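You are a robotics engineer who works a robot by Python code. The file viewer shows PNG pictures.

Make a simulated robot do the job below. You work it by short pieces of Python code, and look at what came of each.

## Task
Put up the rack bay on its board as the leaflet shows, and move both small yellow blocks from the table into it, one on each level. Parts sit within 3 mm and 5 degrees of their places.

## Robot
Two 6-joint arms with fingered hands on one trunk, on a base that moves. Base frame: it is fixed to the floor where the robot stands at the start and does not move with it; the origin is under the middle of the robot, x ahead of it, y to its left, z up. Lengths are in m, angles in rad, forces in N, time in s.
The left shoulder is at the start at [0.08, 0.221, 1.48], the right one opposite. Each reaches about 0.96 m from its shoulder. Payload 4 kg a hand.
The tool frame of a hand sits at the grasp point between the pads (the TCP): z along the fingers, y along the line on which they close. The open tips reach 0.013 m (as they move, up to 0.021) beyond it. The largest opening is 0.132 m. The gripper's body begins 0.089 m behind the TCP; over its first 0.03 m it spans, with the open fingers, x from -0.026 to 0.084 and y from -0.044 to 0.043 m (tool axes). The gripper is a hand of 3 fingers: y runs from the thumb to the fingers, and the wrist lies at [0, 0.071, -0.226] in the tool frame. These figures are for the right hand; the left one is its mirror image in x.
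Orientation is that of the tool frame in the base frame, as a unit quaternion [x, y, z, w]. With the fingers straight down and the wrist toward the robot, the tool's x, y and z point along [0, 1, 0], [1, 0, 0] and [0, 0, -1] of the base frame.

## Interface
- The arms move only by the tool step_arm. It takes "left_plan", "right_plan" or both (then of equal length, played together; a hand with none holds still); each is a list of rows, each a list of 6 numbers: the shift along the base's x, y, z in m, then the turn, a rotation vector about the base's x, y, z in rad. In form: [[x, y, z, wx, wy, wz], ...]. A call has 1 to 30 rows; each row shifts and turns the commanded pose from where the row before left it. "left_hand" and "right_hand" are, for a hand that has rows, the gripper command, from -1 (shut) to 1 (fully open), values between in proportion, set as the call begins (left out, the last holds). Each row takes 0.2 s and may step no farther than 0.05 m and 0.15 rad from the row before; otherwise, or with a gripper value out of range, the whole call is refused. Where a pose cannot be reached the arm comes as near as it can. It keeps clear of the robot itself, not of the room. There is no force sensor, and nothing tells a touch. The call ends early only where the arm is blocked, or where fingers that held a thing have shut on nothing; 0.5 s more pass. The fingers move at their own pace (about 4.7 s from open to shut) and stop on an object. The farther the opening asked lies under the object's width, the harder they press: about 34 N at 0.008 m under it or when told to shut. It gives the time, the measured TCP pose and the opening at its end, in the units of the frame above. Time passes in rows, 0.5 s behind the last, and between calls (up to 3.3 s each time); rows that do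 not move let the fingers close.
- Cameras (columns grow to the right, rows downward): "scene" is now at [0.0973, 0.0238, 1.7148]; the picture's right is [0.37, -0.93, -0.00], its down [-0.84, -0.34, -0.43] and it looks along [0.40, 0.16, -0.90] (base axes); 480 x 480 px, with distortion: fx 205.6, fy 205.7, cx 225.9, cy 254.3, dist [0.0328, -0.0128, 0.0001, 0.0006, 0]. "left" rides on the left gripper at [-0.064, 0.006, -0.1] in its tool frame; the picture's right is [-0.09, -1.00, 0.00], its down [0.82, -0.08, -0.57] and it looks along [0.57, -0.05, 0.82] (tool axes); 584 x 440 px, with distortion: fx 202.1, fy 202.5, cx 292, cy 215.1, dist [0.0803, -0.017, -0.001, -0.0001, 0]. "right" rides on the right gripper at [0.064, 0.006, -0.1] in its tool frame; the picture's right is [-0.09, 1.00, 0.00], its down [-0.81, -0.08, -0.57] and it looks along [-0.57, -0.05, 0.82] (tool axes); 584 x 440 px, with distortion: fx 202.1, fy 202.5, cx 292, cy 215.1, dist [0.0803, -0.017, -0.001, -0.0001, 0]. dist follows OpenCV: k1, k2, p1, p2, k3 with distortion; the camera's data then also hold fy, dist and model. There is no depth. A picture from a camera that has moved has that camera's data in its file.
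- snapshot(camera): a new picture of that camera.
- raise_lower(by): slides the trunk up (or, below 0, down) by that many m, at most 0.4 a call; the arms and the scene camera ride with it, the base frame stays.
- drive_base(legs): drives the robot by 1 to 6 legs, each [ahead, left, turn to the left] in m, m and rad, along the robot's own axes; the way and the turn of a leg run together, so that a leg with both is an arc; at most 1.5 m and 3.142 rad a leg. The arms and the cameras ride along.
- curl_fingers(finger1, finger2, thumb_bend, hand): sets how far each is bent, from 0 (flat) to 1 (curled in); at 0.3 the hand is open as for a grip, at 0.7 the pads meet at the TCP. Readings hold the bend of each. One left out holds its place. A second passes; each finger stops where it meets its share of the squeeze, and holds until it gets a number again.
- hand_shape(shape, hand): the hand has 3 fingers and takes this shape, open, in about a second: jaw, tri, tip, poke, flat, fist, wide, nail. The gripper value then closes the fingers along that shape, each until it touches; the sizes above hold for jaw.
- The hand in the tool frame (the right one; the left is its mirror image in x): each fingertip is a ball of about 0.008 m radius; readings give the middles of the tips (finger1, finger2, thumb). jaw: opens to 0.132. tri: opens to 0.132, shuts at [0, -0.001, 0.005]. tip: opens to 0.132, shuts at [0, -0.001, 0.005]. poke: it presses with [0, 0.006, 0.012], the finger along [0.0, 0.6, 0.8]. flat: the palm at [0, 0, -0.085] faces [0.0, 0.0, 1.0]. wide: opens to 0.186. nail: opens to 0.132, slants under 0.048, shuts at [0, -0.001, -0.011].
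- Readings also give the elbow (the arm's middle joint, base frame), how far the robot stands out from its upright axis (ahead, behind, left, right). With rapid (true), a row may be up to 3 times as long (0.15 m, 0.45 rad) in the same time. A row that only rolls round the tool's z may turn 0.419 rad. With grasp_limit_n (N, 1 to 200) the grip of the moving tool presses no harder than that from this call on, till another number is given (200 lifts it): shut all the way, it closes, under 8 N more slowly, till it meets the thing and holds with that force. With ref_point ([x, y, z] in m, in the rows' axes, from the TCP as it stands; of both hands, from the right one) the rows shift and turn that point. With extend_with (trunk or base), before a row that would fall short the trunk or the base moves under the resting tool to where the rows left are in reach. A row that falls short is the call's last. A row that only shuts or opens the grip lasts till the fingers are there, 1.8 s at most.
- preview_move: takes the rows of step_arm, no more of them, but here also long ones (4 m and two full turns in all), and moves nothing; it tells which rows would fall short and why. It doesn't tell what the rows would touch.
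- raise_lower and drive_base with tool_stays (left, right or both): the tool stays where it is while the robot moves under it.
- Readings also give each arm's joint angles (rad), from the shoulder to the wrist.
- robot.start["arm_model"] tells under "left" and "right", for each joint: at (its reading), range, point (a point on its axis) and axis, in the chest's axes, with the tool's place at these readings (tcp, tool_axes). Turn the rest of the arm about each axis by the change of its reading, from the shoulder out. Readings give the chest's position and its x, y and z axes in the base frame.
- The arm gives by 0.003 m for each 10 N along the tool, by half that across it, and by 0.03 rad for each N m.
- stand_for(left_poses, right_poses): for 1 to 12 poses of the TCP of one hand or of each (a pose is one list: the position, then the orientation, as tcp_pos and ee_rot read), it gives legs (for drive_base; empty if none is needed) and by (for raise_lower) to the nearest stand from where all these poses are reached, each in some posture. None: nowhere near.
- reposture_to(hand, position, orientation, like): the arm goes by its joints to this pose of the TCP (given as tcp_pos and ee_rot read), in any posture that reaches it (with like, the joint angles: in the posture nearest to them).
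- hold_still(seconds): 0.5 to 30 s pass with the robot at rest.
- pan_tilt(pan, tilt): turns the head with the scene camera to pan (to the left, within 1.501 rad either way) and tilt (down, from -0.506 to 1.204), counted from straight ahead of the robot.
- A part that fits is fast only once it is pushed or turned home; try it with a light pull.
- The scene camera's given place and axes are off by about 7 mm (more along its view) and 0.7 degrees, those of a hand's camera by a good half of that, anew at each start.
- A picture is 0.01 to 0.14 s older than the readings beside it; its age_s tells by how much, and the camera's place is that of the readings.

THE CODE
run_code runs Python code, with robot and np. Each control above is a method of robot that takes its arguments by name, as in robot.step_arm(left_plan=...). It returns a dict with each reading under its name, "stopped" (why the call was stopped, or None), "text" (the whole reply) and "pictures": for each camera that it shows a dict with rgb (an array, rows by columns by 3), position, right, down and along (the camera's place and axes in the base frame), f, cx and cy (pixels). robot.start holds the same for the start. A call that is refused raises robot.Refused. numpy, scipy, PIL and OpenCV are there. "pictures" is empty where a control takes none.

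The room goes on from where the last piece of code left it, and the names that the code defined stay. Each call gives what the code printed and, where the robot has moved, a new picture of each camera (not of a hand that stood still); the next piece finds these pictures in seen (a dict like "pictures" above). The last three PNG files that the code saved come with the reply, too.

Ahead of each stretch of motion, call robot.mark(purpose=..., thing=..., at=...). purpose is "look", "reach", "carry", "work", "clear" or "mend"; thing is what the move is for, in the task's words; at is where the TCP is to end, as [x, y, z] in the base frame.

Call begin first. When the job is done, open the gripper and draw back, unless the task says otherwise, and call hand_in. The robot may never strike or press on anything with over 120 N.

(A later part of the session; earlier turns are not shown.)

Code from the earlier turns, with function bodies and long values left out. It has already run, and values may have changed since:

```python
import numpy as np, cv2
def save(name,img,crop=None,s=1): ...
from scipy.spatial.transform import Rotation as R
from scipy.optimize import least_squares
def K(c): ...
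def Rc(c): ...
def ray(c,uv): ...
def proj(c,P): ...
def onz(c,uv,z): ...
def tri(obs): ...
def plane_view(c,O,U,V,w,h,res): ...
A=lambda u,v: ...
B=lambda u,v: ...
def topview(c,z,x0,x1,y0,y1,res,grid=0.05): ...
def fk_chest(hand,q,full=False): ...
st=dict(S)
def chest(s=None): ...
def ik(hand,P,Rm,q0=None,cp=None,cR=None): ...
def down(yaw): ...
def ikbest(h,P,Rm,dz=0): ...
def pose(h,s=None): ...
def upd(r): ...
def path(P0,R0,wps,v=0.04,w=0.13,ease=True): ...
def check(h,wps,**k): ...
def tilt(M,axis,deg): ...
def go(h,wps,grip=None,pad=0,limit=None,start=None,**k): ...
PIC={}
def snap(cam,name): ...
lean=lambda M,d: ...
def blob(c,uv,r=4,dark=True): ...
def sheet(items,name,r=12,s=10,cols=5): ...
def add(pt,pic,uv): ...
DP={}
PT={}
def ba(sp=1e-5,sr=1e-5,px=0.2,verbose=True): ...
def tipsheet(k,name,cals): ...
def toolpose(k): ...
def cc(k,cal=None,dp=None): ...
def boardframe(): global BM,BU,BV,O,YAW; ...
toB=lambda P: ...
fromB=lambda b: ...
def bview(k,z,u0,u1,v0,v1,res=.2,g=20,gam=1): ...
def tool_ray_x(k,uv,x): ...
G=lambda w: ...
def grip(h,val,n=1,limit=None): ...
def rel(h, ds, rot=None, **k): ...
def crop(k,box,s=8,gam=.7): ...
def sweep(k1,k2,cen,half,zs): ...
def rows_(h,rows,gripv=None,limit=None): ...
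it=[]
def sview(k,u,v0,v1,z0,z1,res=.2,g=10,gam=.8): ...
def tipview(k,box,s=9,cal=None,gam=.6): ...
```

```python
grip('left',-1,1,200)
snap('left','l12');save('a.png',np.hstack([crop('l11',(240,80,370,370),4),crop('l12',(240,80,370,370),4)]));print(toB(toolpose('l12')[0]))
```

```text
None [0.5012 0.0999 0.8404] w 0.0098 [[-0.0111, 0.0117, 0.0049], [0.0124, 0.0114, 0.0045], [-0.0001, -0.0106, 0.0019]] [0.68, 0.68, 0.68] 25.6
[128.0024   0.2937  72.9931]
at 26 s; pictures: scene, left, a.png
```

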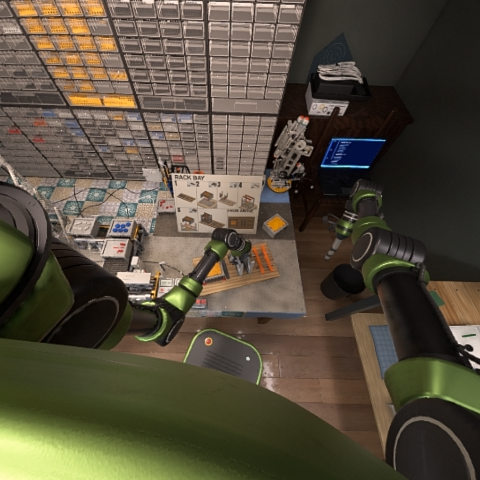

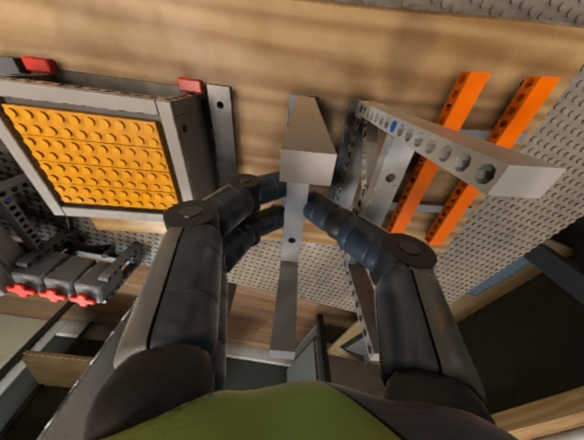

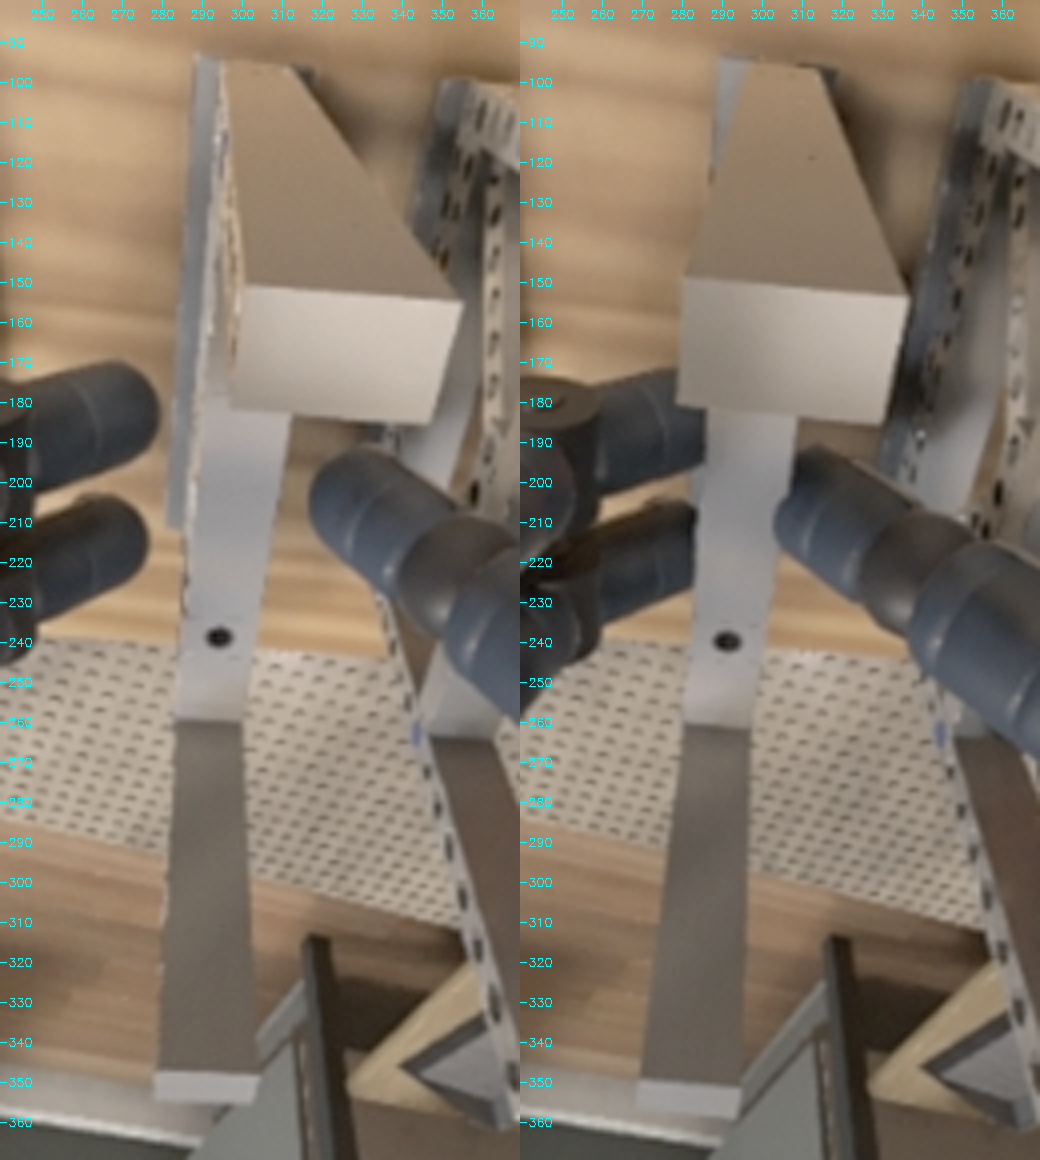

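```python
from scipy.ndimage import map_coordinates,gaussian_filter
def frame_edges(t=6.5,vo=51.8,vi=44.2,H=128,hb=72,z0=0):
    E=[]
    for s in(-1,1):
        E+=[((s*t,vo,H),(s*t,vi,H),6),((s*t,vo,H-3),(s*t,vo,8),14),((s*t,-20,hb),(s*t,-vi,hb),5),((s*t,-vi,hb),(s*t,-vi,H),12)]
    E+=[((-t,vo,H),(t,vo,H),8),((-t,vi,H),(t,vi,H),8),((-t,-vi,hb),(t,-vi,hb),5),((-t,-vi,H),(t,-vi,H),5),((-t,-vo,H),(t,-vo,H),4)]
    return E
def X2W(x,pts):  # pose x: board mm + rotvec deg
    return fromB(np.array(pts,float)@R.from_rotvec(np.radians(x[3:6])).as_matrix().T+x[:3])
def samples(E):
    P=[];D=[]
    for a,b,n in E:
        a=np.array(a,float);b=np.array(b,float)
        for s in np.linspace(.15,.85,n):P.append(a+(b-a)*s);D.append((b-a)/np.linalg.norm(b-a))
    return np.array(P),np.array(D)
def search(c,x,E,rng):
    P,D=samples(E);uv=proj(c,X2W(x,P));t=proj(c,X2W(x,P+D*.3))-uv;t/=np.linalg.norm(t,axis=1)[:,None];n=np.c_[-t[:,1],t[:,0]]
    ss=np.arange(-rng,rng+.01,.1);img=c['rgb'].astype(float)
    ok=np.isfinite(uv[:,0])&(uv[:,0]>3)&(uv[:,0]<img.shape[1]-4)&(uv[:,1]>3)&(uv[:,1]<img.shape[0]-4);uv=np.nan_to_num(uv);n=np.nan_to_num(n);t=np.nan_to_num(t)
    def prof(off):
        out=0
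        for k in(-1,0,1):
            Q=uv[:,None]+n[:,None]*(ss+off)[None,:,None]+t[:,None]*k
            out=out+np.stack([map_coordinates(img[...,ch],[Q[...,1],Q[...,0]],order=3) for ch in range(3)],-1)/3
        return out
    g=np.linalg.norm(prof(.6)-prof(-.6),axis=2);i=(g*np.exp(-(ss/rng)**2*.3)).argmax(1);gm=g[np.arange(len(i)),i]
    ok&=(i>0)&(i<len(ss)-1)&(gm>8)
    return uv+n*ss[i][:,None],n,ok*np.minimum(1,gm/30)
def fit_edges(k,x0,E,rngs=(3,2,1.5),pts=None,prior=None,c=None):
    c=c or cc(k);x=np.array(x0,float);P,_=samples(E)
    if pts: x=least_squares(lambda x:np.r_[(proj(c,X2W(x,[p for p,_ in pts]))-np.array([u for _,u in pts])).ravel(),(x-x0)*.05],x).x
    for rng in rngs:
        q,n,w=search(c,x,E,rng)
        f=lambda x:np.r_[np.nan_to_num(((proj(c,X2W(x,P))-q)*n).sum(1))*w,(x-x0)*(np.array(prior) if prior is not None else .01)]
        r=least_squares(f,x,loss='cauchy',f_scale=.3);x=r.x
    sd=np.sqrt(np.diag(np.linalg.inv(r.jac.T@r.jac)))*.3
    print(k,'pose',x.round(2),'sd',sd.round(2),'rms',np.sqrt(np.mean(r.fun**2)).round(2),'n',int((w>0).sum()))
    return x
def draw(k,x,E,box,s=4,extra=(),c=None,gam=.7):
    c=c or cc(k);img=crop(k,box,s,gam)
    for a,b,_ in E:
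        L=proj(c,X2W(x,np.linspace(a,b,10)))
        if np.isfinite(L).all():cv2.polylines(img,[(((L-box[:2]+.5)*s-.5)*16).astype(np.int32)],False,(0,255,0),1,cv2.LINE_AA,4)
    for P in extra:
        u=(proj(c,P)[0]-box[:2]+.5)*s-.5
        if np.isfinite(u).all():cv2.drawMarker(img,tuple(int(round(a)) for a in u),(255,0,0),0,7,1)
    return img
for k in('l11','l12'):
    add('hRf',k,blob(PIC[k],proj(cc(k),PT['hRf'])[0],6));
add('f1n','l11',blob(PIC['l11'],B(736,598),5));add('f2f','l11',blob(PIC['l11'],B(972,444),8));add('f2f','l12',blob(PIC['l12'],(390,177.5),8))
for k,uv in(('l10',B(923,276)),('l11',B(980,317)),('l12',(393.5,126.5))):
    g=dict(PIC[k]);r_=g['rgb'].astype(float);g['rgb']=np.repeat((r_[...,0]-r_[...,2])[...,None],3,2);add('f2blue',k,blob(g,uv,8))
ba(.0006,.001,verbose=False);boardframe()
# dimensions from the views in which the frame stood upright in its holder
x0=np.array([130.05,-.1,0,0,0,0]);d=np.array([6.5,51.8,44.2,128,72])
for rng in(4,2,1.5):
    S_=[(cc(k),)+search(cc(k),x0,frame_edges(*d),rng) for k in('l10','l11')]
    d=least_squares(lambda d:np.concatenate([((proj(c,X2W(x0,samples(frame_edges(*d))[0]))-q)*n).sum(1)*w for c,q,n,w in S_]),d,loss='cauchy',f_scale=.4).x
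print(d);FE=frame_edges(*d);FD=d
xs={k:fit_edges(k,x0,FE) for k in('l10','l11')}
xs['l12']=fit_edges('l12',x0+[0,0,0,0,-2.2,0],FE)
save('a.png',np.hstack([draw(k,xs[k],FE,(250,80,370,370)) for k in xs]))
```

```text
left cal mm/mrad [-1.8 -0.6 -1.1  6.8 -2.5  5.9] sd [1.  1.7 2.2 1.6 1.4 1.3]
l0 [ 0.  -0.2 -0.4 -0.3 -0.3 -0.9]
l1 [-0.   0.2  0.1  0.2  0.6  0.7]
l10 [ 0.1  0.3 -0.2  0.1 -0.3 -0.5]
l11 [ 0.3  0.1  0.3  0.1 -0.1  0. ]
l12 [0.3 0.  0.3 0.  0.  0.2]
l2 [ 0.   0.1  0.3 -0.  -0.3  0.2]
l3 [ 0.6 -0.3  0.1 -0.3 -0.4  0.1]
l4 [ 0.  -0.1  0.3 -0.3  0.1  0.1]
l6 [-0.2  0.   0.1 -0.   0.1 -0.2]
l7 [ 0.1  0.  -0.1  0.1 -0.   0.5]
l8 [-0.8 -0.3 -0.6 -0.1  0.2 -0.8]
l9 [-0.6  0.1 -0.   0.2  0.2  0.2]
cost 13.35729550234272
spacing 0.13613268233620907 0.07999554318742744
O [0.4248 0.2036 0.7669] yaw -53.818408476343286
[  6.4396  51.8097  44.0754 127.9691  71.4967]
l10 pose [130.2   -0.11  -0.09   0.06  -0.1   -0.13] sd [0.14 0.15 0.11 0.06 0.07 0.06] rms 0.38 n 104
l11 pose [129.71   0.39   0.18   0.15   0.17   0.03] sd [0.12 0.15 0.07 0.06 0.06 0.06] rms 0.42 n 100
l12 pose [130.99  -1.03   0.93  -0.41  -2.61  -0.15] sd [0.13 0.17 0.08 0.06 0.06 0.07] rms 0.27 n 103
at 26 s; pictures: a.png
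```

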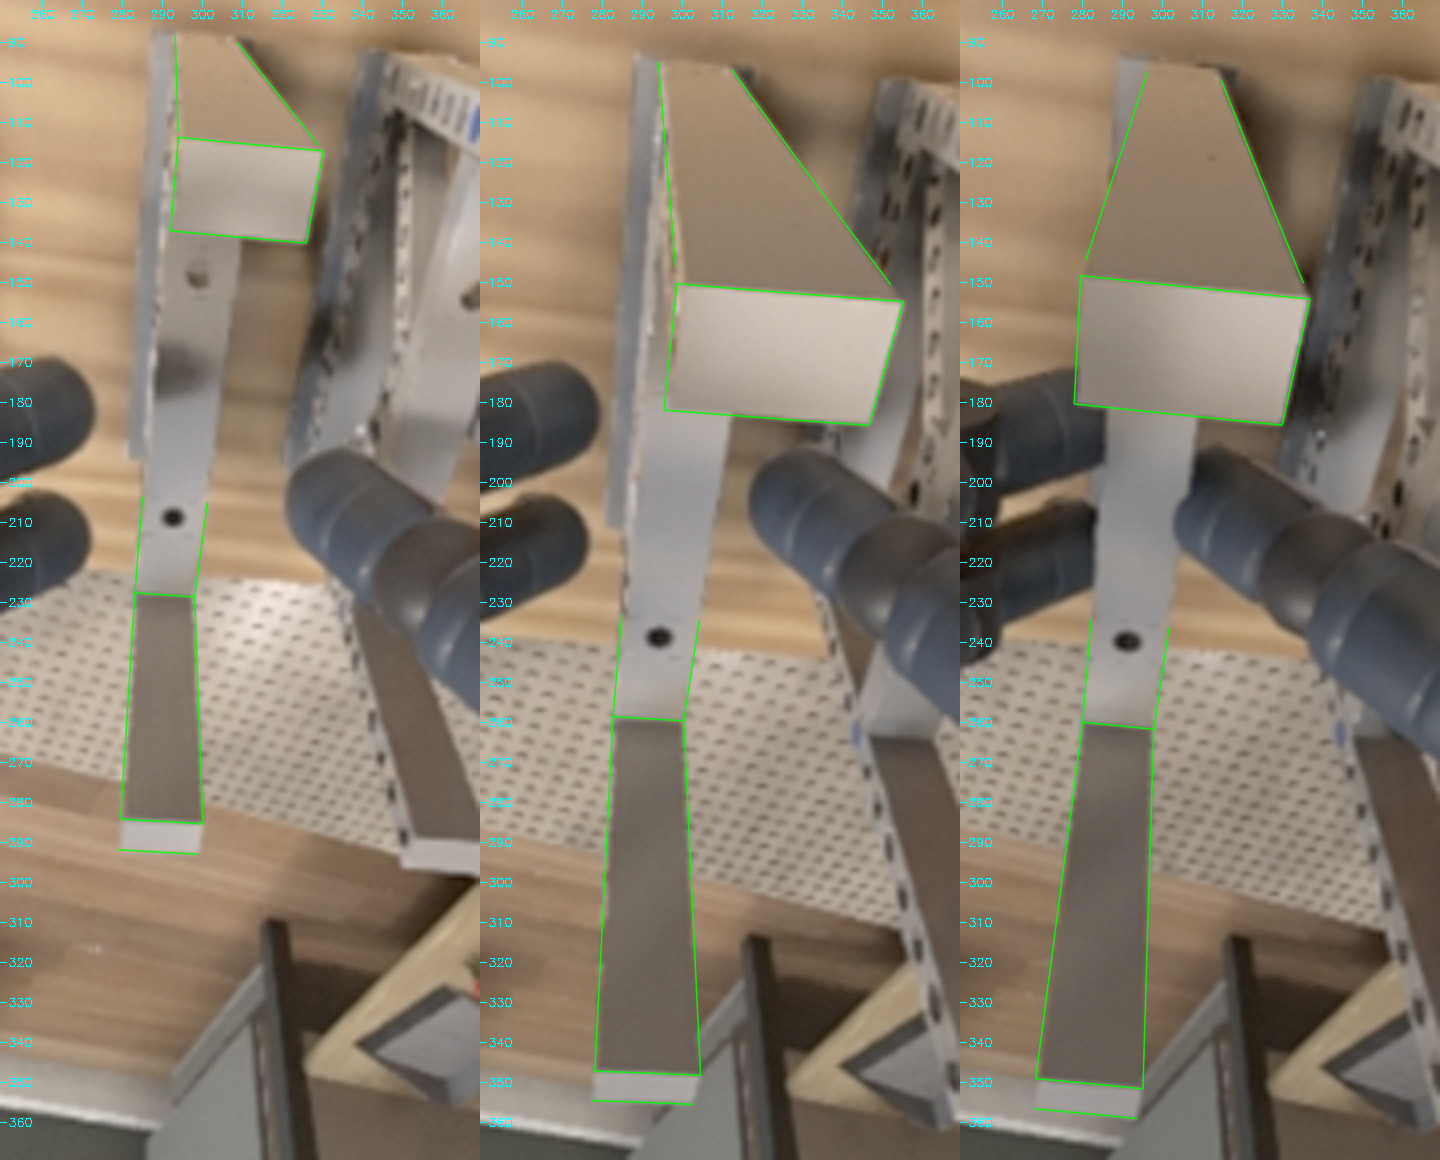

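```python
robot.mark(purpose='carry',thing='first frame of the rack bay',at=fromB([-68,0,73]).tolist())
rows_('left',[(1.2,0,3,0,1.3,0),(1.1,0,6,0,1.3,0),(0,0,12),(0,0,18),(-3,0,15),(-5,0,8)])
snap('left','l13');add('hRf','l13',blob(PIC['l13'],proj(cc('l13'),PT['hRf'])[0],5))
def carry_x(x,k0,k1):
    # pose of a held part in picture k1 if it has not moved in the hand since k0
    c0,c1=cc(k0),cc(k1);dR=Rc(c1)@Rc(c0).T
    P=c1['position']+dR@(fromB(x[:3])-c0['position']);M=BM.T@dR@BM@R.from_rotvec(np.radians(x[3:])).as_matrix()
    return np.r_[toB(P),np.degrees(R.from_matrix(M).as_rotvec())]
xp=carry_x(xs['l12'],'l12','l13');print(xp)
xs['l13']=fit_edges('l13',xp,FE,(6,3,2,1.5))
save('a.png',draw('l13',xs['l13'],FE,(150,60,450,380)))
```

```text
None B [123.8   1.2 136. ] z-axis [-0.047 -0.002 -0.999] w 0.0098 [[-0.0111, 0.0117, 0.0049], [0.0124, 0.0114, 0.0045], [-0.0001, -0.0106, 0.0019]] 27.2
[123.1781  -1.4599  63.4215  -0.4517  -0.2724  -0.0515]
l13 pose [125.2   -1.35  63.39  -0.22  -2.18  -0.11] sd [0.11 0.13 0.07 0.05 0.06 0.06] rms 0.27 n 99
at 27 s; pictures: scene, left, a.png
```

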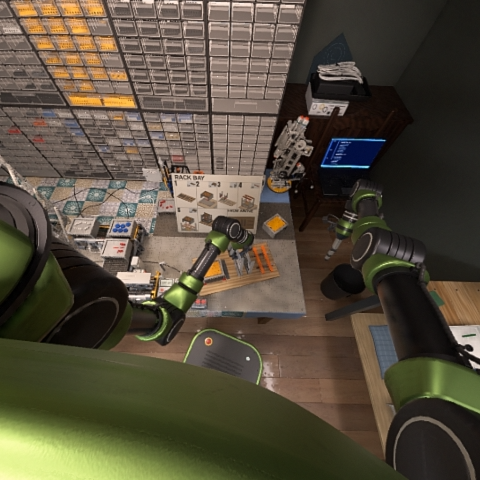

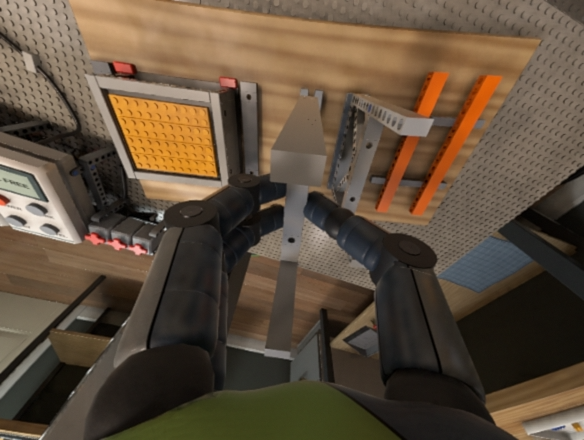

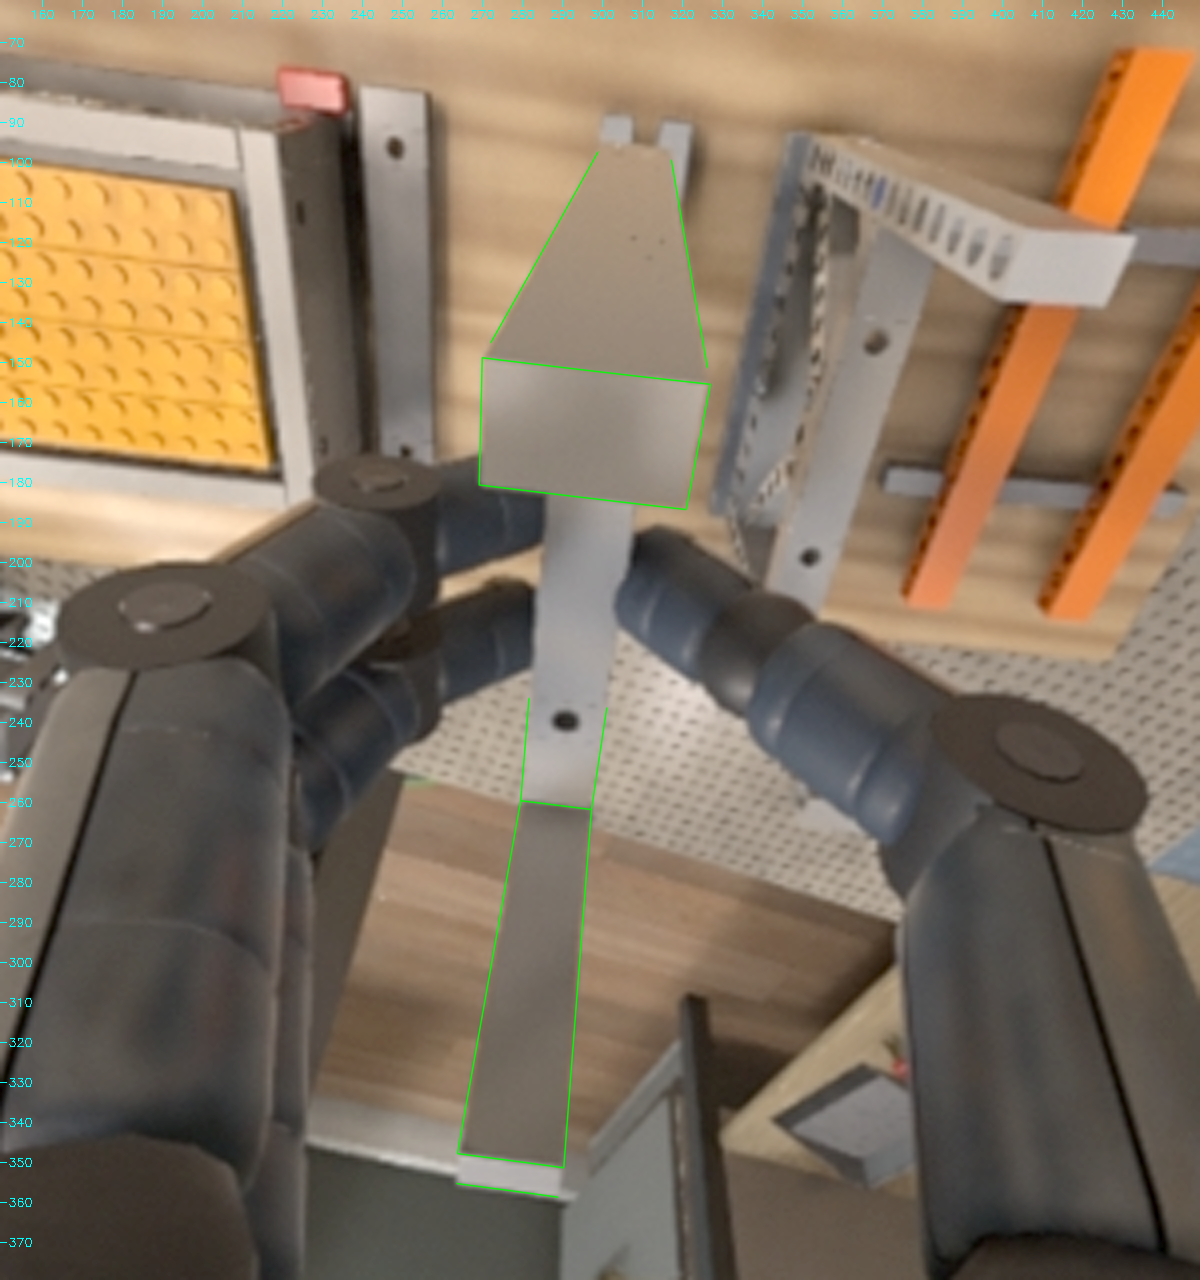

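```python
for n,d in {'nxt top right':{'l3':B(617,628),'l4':B(798,880),'l13':(68,154)},'nxt top left':{'l3':B(497,590),'l4':B(700,850),'l2':B(203,403),'l9':B(48,484)},'btn':{'l3':B(497,686),'l4':B(672,917),'l2':B(236,518),'l9':B(143,677),'l13':(2,199)},'nxt low right':{'l3':B(563,743),'l13':(75,242),'l10':B(72,668)}}.items():
    P,e=tri([(cc(k),uv) for k,uv in d.items()]);print(n,toB(P).round(1),e)
def part_wps(h,x,targets):
    p,m=pose(h);out=[];M0=BM@R.from_rotvec(np.radians(x[3:])).as_matrix();P0=fromB(x[:3])
    for t in targets:
        t=np.r_[t,[0,0,0]][:6];dR=BM@R.from_rotvec(np.radians(t[3:])).as_matrix()@M0.T
        out.append((fromB(t[:3])+dR@(p-P0),dR@m))
    return out
wps=part_wps('left',xs['l13'],[(20,0,66),(-58,0,62),(-69,0,48),(-68,0,15)])
_=check('left',wps,v=.025)
```

```text
nxt top right [-103.7  -29.2   47.8] [array([ 2.7, -1.6]), array([ 1.4, -5.3]), array([-9.8,  6.5])]
nxt top left [-164.4  -12.7   52.8] [array([0.5, 0.5]), array([ 1.2, -2.4]), array([-3.1,  0.9]), array([1. , 0.4])]
btn [-164.2  -70.2   62.9] [array([ 0.4, -0.5]), array([-0.4,  0.2]), array([ 0.4, -0.3]), array([1.2, 0.6]), array([-1.7,  0.1])]
nxt low right [-132.4 -130.4   54.4] [array([ 0. , -0.1]), array([ 0.2, -0.2]), array([-0.3,  0.4])]
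[0.499 0.104 0.903] [-0.17  0.02  0.    1.73  0.45 -1.28  2.35] 0.0
[0.492 0.114 0.904] [-0.15  0.    0.    1.76  0.46 -1.3   2.34] 0.0
[0.479 0.133 0.905] [-0.11 -0.03  0.    1.8   0.47 -1.33  2.31] 0.0
[0.465 0.152 0.905] [-0.07 -0.07  0.    1.84  0.48 -1.36  2.27] 0.0
[0.452 0.17  0.905] [-0.02 -0.11  0.    1.88  0.49 -1.39  2.23] 0.0
[0.438 0.189 0.906] [ 0.03 -0.14  0.    1.92  0.5  -1.42  2.19] 0.0
[0.424 0.209 0.905] [ 0.09 -0.17  0.    1.95  0.52 -1.44  2.13] 0.0
[0.409 0.229 0.904] [ 0.16 -0.21  0.    1.97  0.54 -1.47  2.07] 0.0
[0.396 0.246 0.902] [ 0.23 -0.23  0.    1.99  0.56 -1.5   2.01] 0.0
[0.387 0.259 0.889] [ 0.28 -0.25  0.    1.97  0.57 -1.49  1.94] 0.0
[0.387 0.259 0.867] [ 0.28 -0.25  0.    1.9   0.57 -1.44  1.91] 0.0
[0.387 0.259 0.855] [ 0.28 -0.25  0.    1.87  0.58 -1.41  1.89] 0.0
at 27 s; pictures: none, as the robot has not moved
```

```python
go('left',wps,v=.025)
snap('left','l14');xp=carry_x(xs['l13'],'l13','l14');print(xp)
xs['l14']=fit_edges('l14',xp,FE,(4,2,1.5))
save('a.png',draw('l14',xs['l14'],FE,(220,60,584,380),extra=[PT[p] for p in('hLf','hLn','hRf','hRn')]))
```

```text
left at [0.3871 0.2573 0.8538] err mm [-0.2 -1.5 -0.7] rot deg [ 0.21  0.2  -0.34] w 0.0098 t 30.0
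[-67.5897   0.2735  14.7093  -0.0123   0.3055  -0.2412]
l14 pose [-67.1    0.52  14.85   0.07   0.08  -0.23] sd [0.1  0.14 0.07 0.05 0.06 0.04] rms 0.23 n 100
at 30 s; pictures: scene, left, a.png
```

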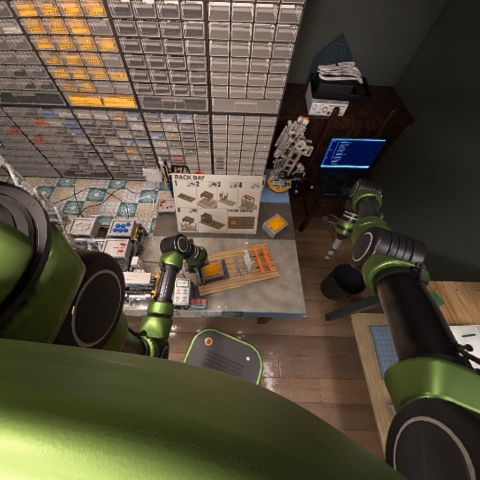

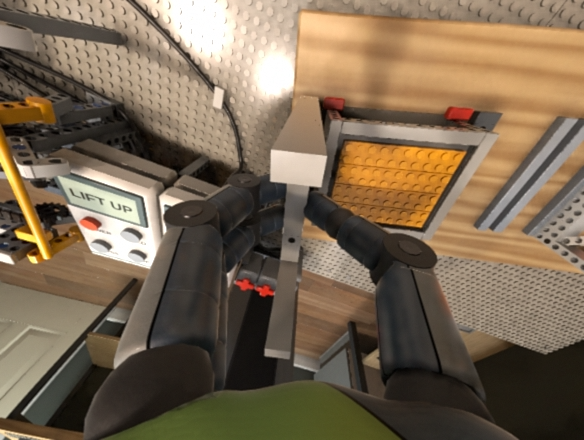

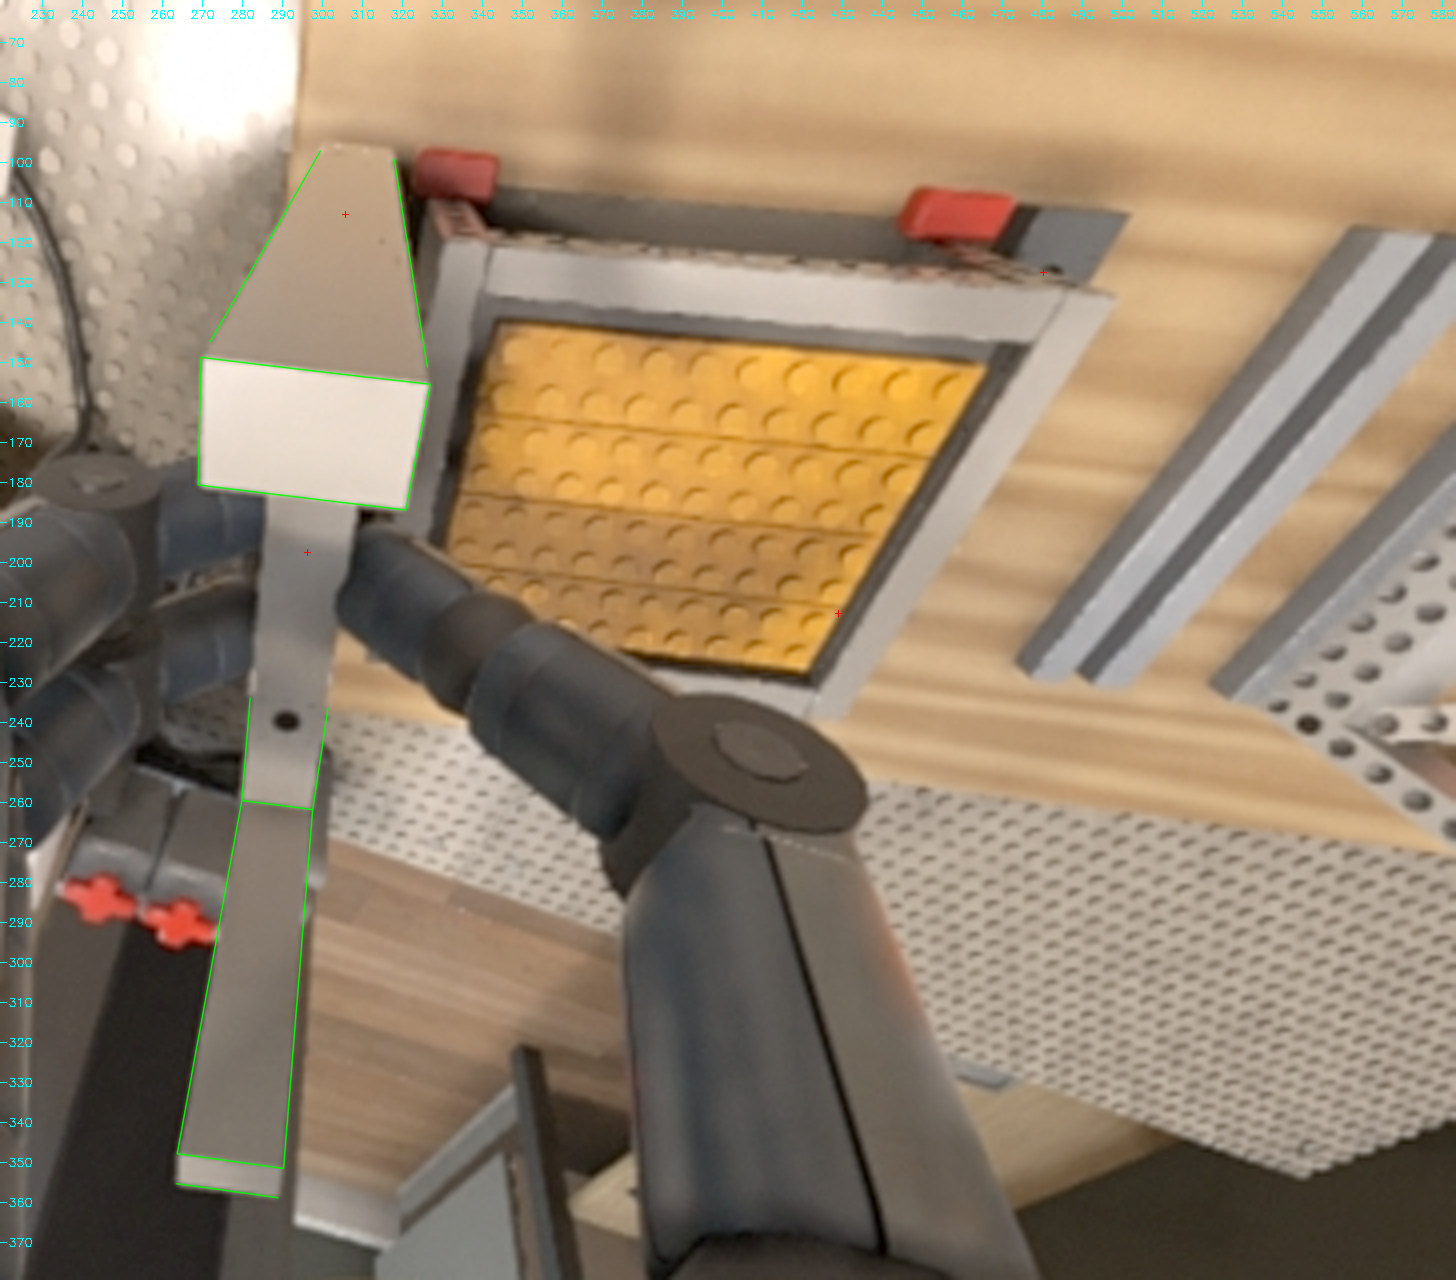

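```python
add('f2f','l13',(368.2,145));add('f2n','l13',blob(PIC['l13'],(351.7,198.7),4))
ba(.0006,.001,verbose=False);boardframe()
L0={'yFar':((-40,32,38),(40,32,38),10,['l9','l10','l11','l13']),
'yNear':((0,-32,38),(40,-32,38),8,['l9','l10','l13']),
'yRight':((40,-32,38),(40,32,38),10,['l9','l10','l11','l13']),
'yLeft':((-40,-10,38),(-40,32,38),8,['l9','l10','l11','l13']),
'rimR':((51.5,-44,38),(51.5,44,38),10,['l9','l10','l13']),
'rimL':((-52,0,38),(-52,44,38),6,['l9','l10','l13']),
'bFar':((-75,98,-9.3),(60,98,-9.3),12,['l1','l2','l3']),
'bFar2':((100,98,-9.3),(300,98,-9.3),12,['l1','l2','l3','l10','l13']),
'bLeft':((-79.5,55,-9.3),(-79.5,98,-9.3),8,['l1','l2','l3','l7','l9','l10','l13']),
'bNear':((100,-98,-9.3),(200,-98,-9.3),8,['l7','l8','l9','l10','l2']),
'sRfar':((61,52,0),(75,52,0),4,['l7','l8','l9','l10','l11','l13']),
'sRout':((76,38,0),(76,52,0),4,['l7','l8','l9','l10','l11','l13']),
'rLfar':((-55,53.3,-2.5),(-41,53.3,-2.5),4,['l7','l8','l9','l10','l13']),
'rLnear':((-55,45.3,-2.5),(-41,45.3,-2.5),4,['l7','l8','l9','l10','l13']),
'rRfar':((55,53.3,-2.5),(41,53.3,-2.5),4,['l7','l8','l9','l10','l13']),
'rRnear':((55,45.3,-2.5),(41,45.3,-2.5),4,['l7','l8','l9','l10','l13'])}
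Z6=np.zeros(6)
def learn(a,b,n,ks,name='',zp=.7):
    a=np.array(a,float);b=np.array(b,float);t=(b-a)/np.linalg.norm(b-a);p=np.cross([0,0,1],t);d=np.zeros(2)
    E=lambda d:[(a+p*d[0]+[0,0,d[1]],b+p*d[0]+[0,0,d[1]],n)]
    for rng in(2.5,1.5):
        S_=[(cc(k),)+search(cc(k),Z6,E(d),rng) for k in ks]
        r=least_squares(lambda d:np.concatenate([np.nan_to_num(((proj(c,X2W(Z6,samples(E(d))[0]))-q)*nn).sum(1))*w for c,q,nn,w in S_]+[d*[.05,zp]]),d,loss='cauchy',f_scale=.3);d=r.x
    print(name,E(d)[0][0].round(2),np.sqrt(np.mean(r.fun**2)).round(2));return E(d)[0]
LB={k:learn(*v,name=k) for k,v in L0.items()}
def localise(k,E,pts=(),rngs=(3,2,1.5)):
    dp=DP.get(k,np.zeros(6)).copy();P=X2W(Z6,samples(E)[0])
    for rng in rngs:
        q,n,w=search(cc(k,None,dp),Z6,E,rng)
        def f(dp):
            c=cc(k,None,dp);return np.r_[np.nan_to_num(((proj(c,P)-q)*n).sum(1))*w*.7,np.concatenate([(proj(c,p)[0]-u)*2 for p,u in pts]+[[]]),dp/np.r_[[.0008]*3,[.001]*3]*.3]
        r=least_squares(f,dp,loss='soft_l1',f_scale=.3,x_scale=1e-3);dp=r.x
    DP[k]=dp;print(k,'dp',(BM.T@dp[:3]*1e3).round(2),(dp[3:]*1e3).round(1),'rms',np.sqrt(np.mean(r.fun**2)).round(2))
E=[v for k,v in LB.items() if k not in('rimL',)]
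localise('l14',E);xs['l14']=fit_edges('l14',carry_x(xs['l13'],'l13','l14'),FE,(4,2,1.5))
save('a.png',draw('l14',Z6,E,(260,0,584,290),extra=[PT[p] for p in('hLf','hLn','hRf','hRn')]))
```

```text
left cal mm/mrad [-1.9 -0.2 -1.4  6.9 -2.5  6. ] sd [1.  1.6 2.1 1.6 1.4 1.3]
l0 [ 0.  -0.2 -0.3 -0.4 -0.3 -0.8]
l1 [-0.   0.2  0.1  0.2  0.6  0.8]
l10 [ 0.   0.4 -0.3  0.2 -0.3 -0.5]
l11 [0.3 0.2 0.2 0.1 0.  0.1]
l12 [0.3 0.1 0.2 0.  0.1 0.3]
l13 [ 0.3 -0.4  0.  -0.1 -0.4 -0.4]
l2 [-0.   0.1  0.2  0.  -0.2  0.3]
l3 [ 0.5 -0.3  0.1 -0.3 -0.4  0.1]
l4 [ 0.  -0.2  0.3 -0.3  0.1  0.1]
l6 [-0.2  0.   0.1 -0.1  0.1 -0.2]
l7 [ 0.1  0.1 -0.1  0.1 -0.   0.4]
l8 [-0.8 -0.2 -0.6 -0.1  0.2 -0.8]
l9 [-0.6  0.1  0.   0.2  0.3  0.3]
cost 14.766562097228107
spacing 0.13608077959938086 0.07996554899812877
O [0.4247 0.2037 0.7675] yaw -53.82341622407047
yFar [-40.    32.09  37.66] 0.16
yNear [  0.   -32.19  37.57] 0.19
yRight [ 39.73 -32.    38.1 ] 0.09
yLeft [-40.11 -10.    38.32] 0.21
rimR [ 51.61 -44.    38.94] 0.2
rimL [-52.31   0.    38.67] 0.38
bFar [-75.    98.15  -9.01] 0.14
bFar2 [100.    98.32  -9.12] 0.29
bLeft [-80.19  55.    -8.23] 0.26
bNear [100.   -98.8   -9.31] 0.35
sRfar [61.   51.84 -0.09] 0.64
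sRout [75.87 38.   -0.16] 0.15
rLfar [-55.    53.59  -2.4 ] 0.15
rLnear [-55.    46.13  -2.38] 0.19
rRfar [55.   53.38 -2.51] 0.69
rRnear [55.   46.18 -2.41] 0.33
l14 dp [-0.63  0.79 -1.24] [-0.2 -0.4 -0.4] rms 0.3
l14 pose [-67.61   1.35  13.53   0.09   0.05  -0.25] sd [0.1  0.14 0.07 0.05 0.06 0.04] rms 0.22 n 100
at 30 s; pictures: a.png
```

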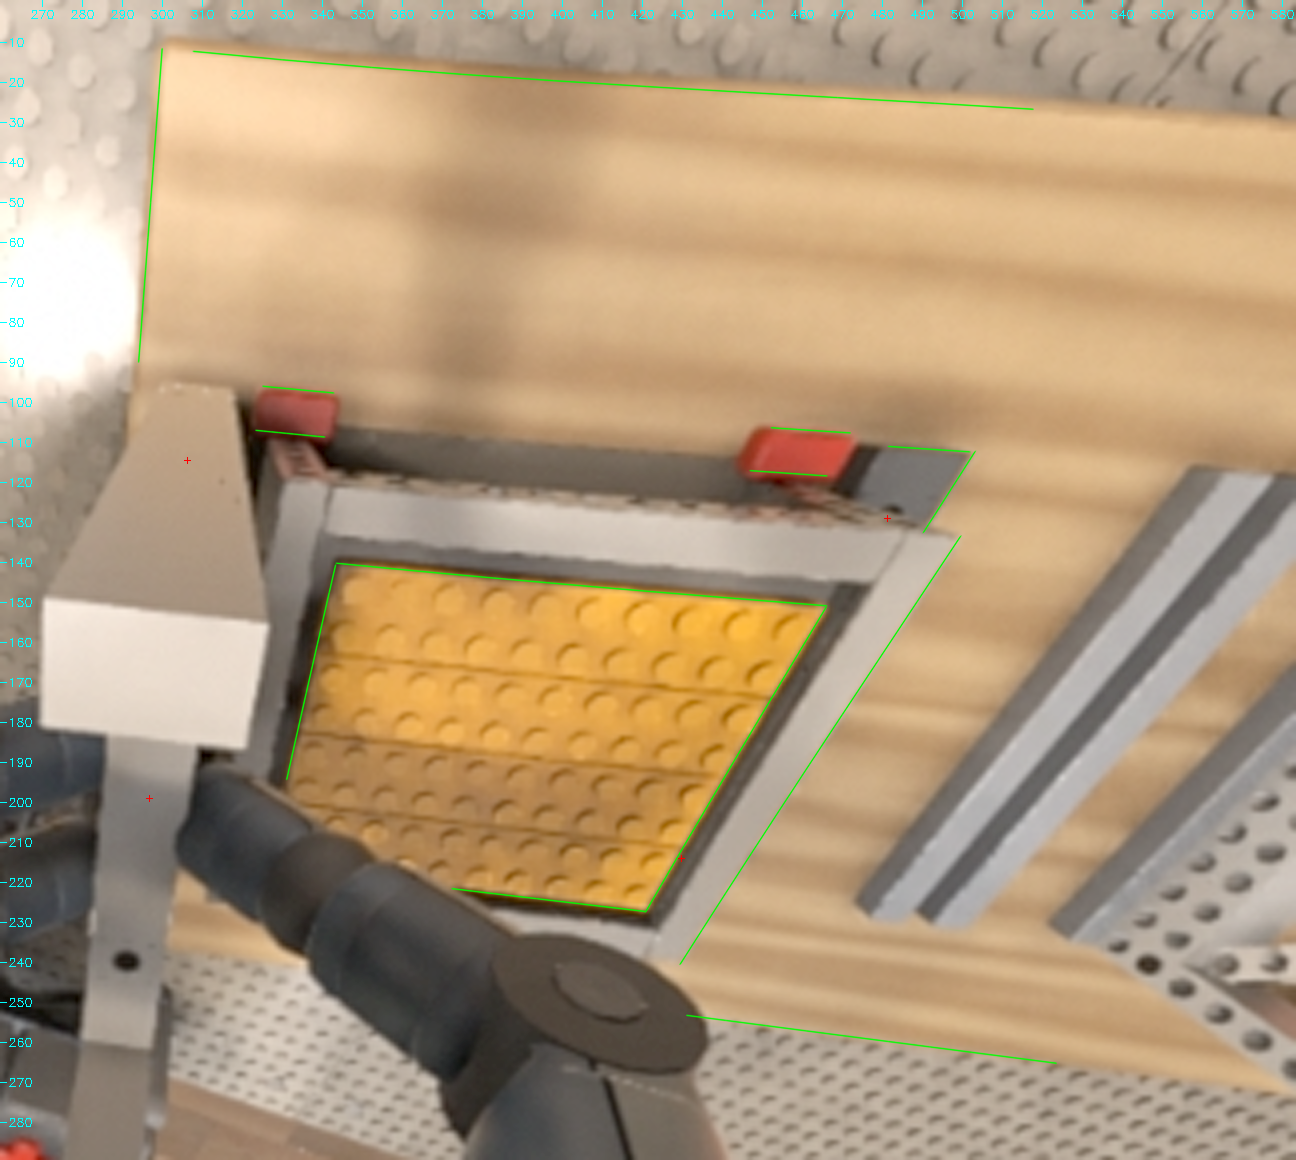

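```python
t_,vo_=FD[0],FD[1]
FE2=FE+[((-t_,vo_,0),(t_,vo_,0),12)]
xs['l13']=fit_edges('l13',xs['l13'],FE,(2,1.5))
x13=fit_edges('l13',xs['l13'],FE2,(2,1.5));x14=fit_edges('l14',xs['l14'],FE2,(2,1.5));print(carry_x(x13,'l13','l14'))
save('a.png',np.vstack([np.hstack([draw(k,xs[k],FE2,(285,82,330,112),11) for k in('l11','l13','l14')]),np.hstack([crop(k,(285,82,330,112),11,1.3) for k in('l11','l13','l14')])]))
```

```text
l13 pose [125.81  -1.29  63.35  -0.2   -2.23  -0.13] sd [0.11 0.14 0.07 0.05 0.06 0.06] rms 0.26 n 99
l13 pose [125.78  -1.02  63.44  -0.11  -2.2   -0.16] sd [0.11 0.1  0.06 0.04 0.06 0.06] rms 0.37 n 111
l14 pose [-67.67   2.03  13.79   0.32   0.07  -0.2 ] sd [0.09 0.07 0.06 0.03 0.05 0.04] rms 0.32 n 111
[-68.0768   1.3555  13.4966   0.1001   0.2757  -0.2952]
at 30 s; pictures: a.png
```

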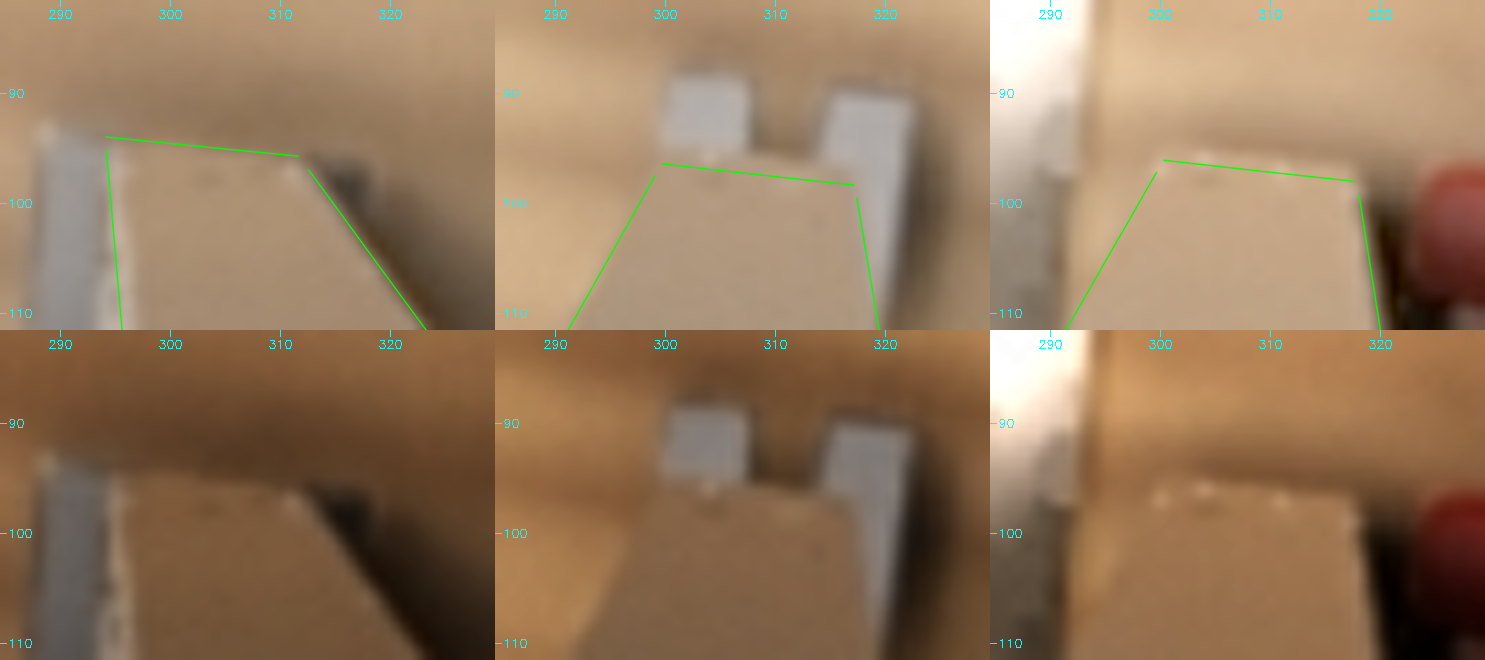

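```python
xs['l14']=x14
EB=[v for k,v in LB.items() if k not in('rimL','sRfar','rRfar')]
def look(k,kprev,E=None,FEm=None,pts=()):
    snap('left',k);localise(k,E or EB,pts);xp=carry_x(xs[kprev],kprev,k);print('if no slip',xp.round(2))
    xs[k]=fit_edges(k,xp,FEm or FE2,(5,2,1.5));print('tcp',toB(toolpose(k)[0]+DP[k][:3]).round(1),st['left_fingertips'],st['left_gripper_width'])
go('left',part_wps('left',x14,[(-68.05,0.1,11.5),(-68.05,0.1,2)]),v=.0025)
look('l15','l14')
save('a.png',draw('l15',xs['l15'],FE2,(220,60,450,380)))
```

```text
left at [0.3857 0.2579 0.845 ] err mm [0.1 1.1 3. ] rot deg [ 0.25 -0.22 -0.2 ] w 0.0099 t 31.4
l15 dp [ 0.26  0.85 -0.24] [-0.4 -0.2  0.5] rms 0.14
if no slip [-68.02   1.08   5.83   0.37   0.03  -0.17]
l15 pose [-69.16  -0.29   6.35  -0.88   1.21  -1.01] sd [0.12 0.07 0.06 0.03 0.07 0.04] rms 0.31 n 104
tcp [-67.3   1.5  77.3] [[-0.0122, 0.0116, 0.0051], [0.0124, 0.0114, 0.0045], [0.0001, -0.0105, 0.0031]] 0.0099
at 31 s; pictures: scene, left, a.png
```

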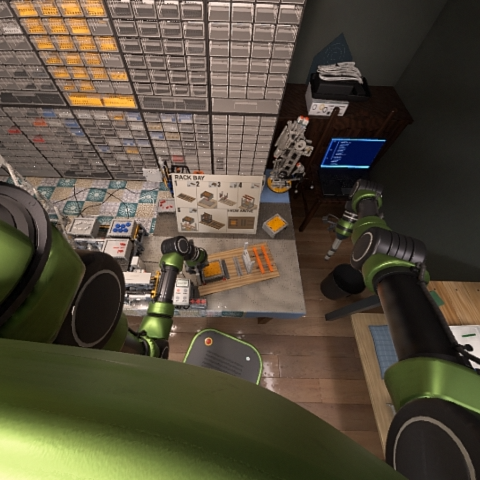

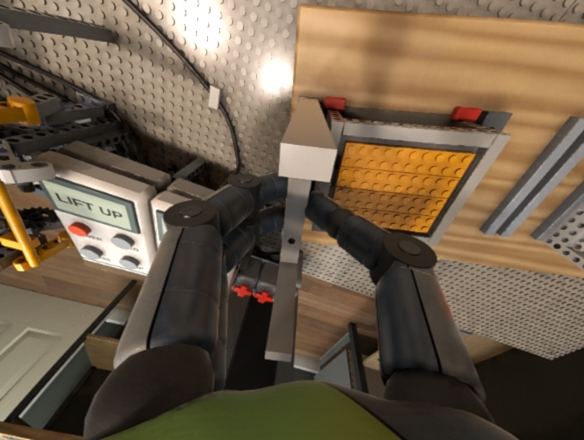

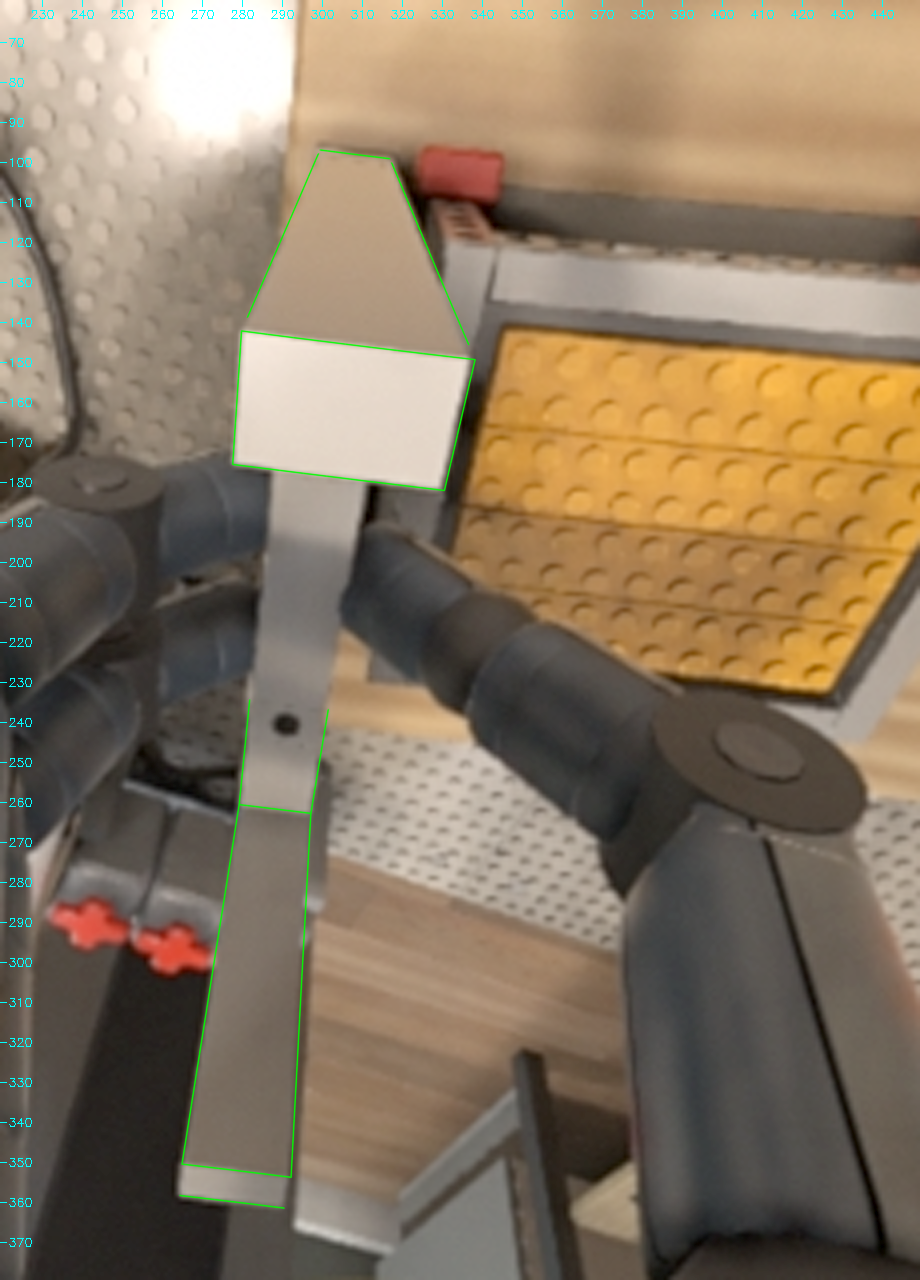

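```python
robot.mark(purpose='work',thing='first frame of the rack bay',at=fromB([-68,0,72]).tolist())
rows_('left',[(0,-.5,2),(0,-.5,1.5)])
look('l16','l15')
def pegs(x,L=7,v=40):print('pegs',toB(X2W(x,[(0,v,-L),(0,-v,-L)])).round(2).tolist())
pegs(xs['l15']);pegs(xs['l16'])
save('a.png',np.hstack([draw(k,xs[k],FE2,(240,80,370,380),4) for k in('l14','l15','l16')]))
```

```text
None B [-66.3  -0.3  80. ] z-axis [-0.088  0.001 -0.996] w 0.0098 [[-0.0122, 0.0116, 0.0051], [0.0124, 0.0114, 0.0045], [0.0001, -0.0105, 0.0031]] 32.1
l16 dp [-0.05  0.73 -0.92] [-0.3  0.3  1.3] rms 0.16
if no slip [-69.27  -1.45   6.98  -0.97   1.23  -0.98]
l16 pose [-69.06  -0.56   6.62  -0.22   1.13  -0.41] sd [0.09 0.06 0.05 0.02 0.05 0.04] rms 0.45 n 111
tcp [-67.4   0.4  77.9] [[-0.0122, 0.0116, 0.0051], [0.0124, 0.0114, 0.0045], [0.0001, -0.0105, 0.0031]] 0.0098
pegs [[-68.61, 39.59, -1.27], [-70.01, -40.39, -0.03]]
pegs [[-68.92, 39.41, -0.54], [-69.48, -40.59, -0.23]]
at 32 s; pictures: scene, a.png
```

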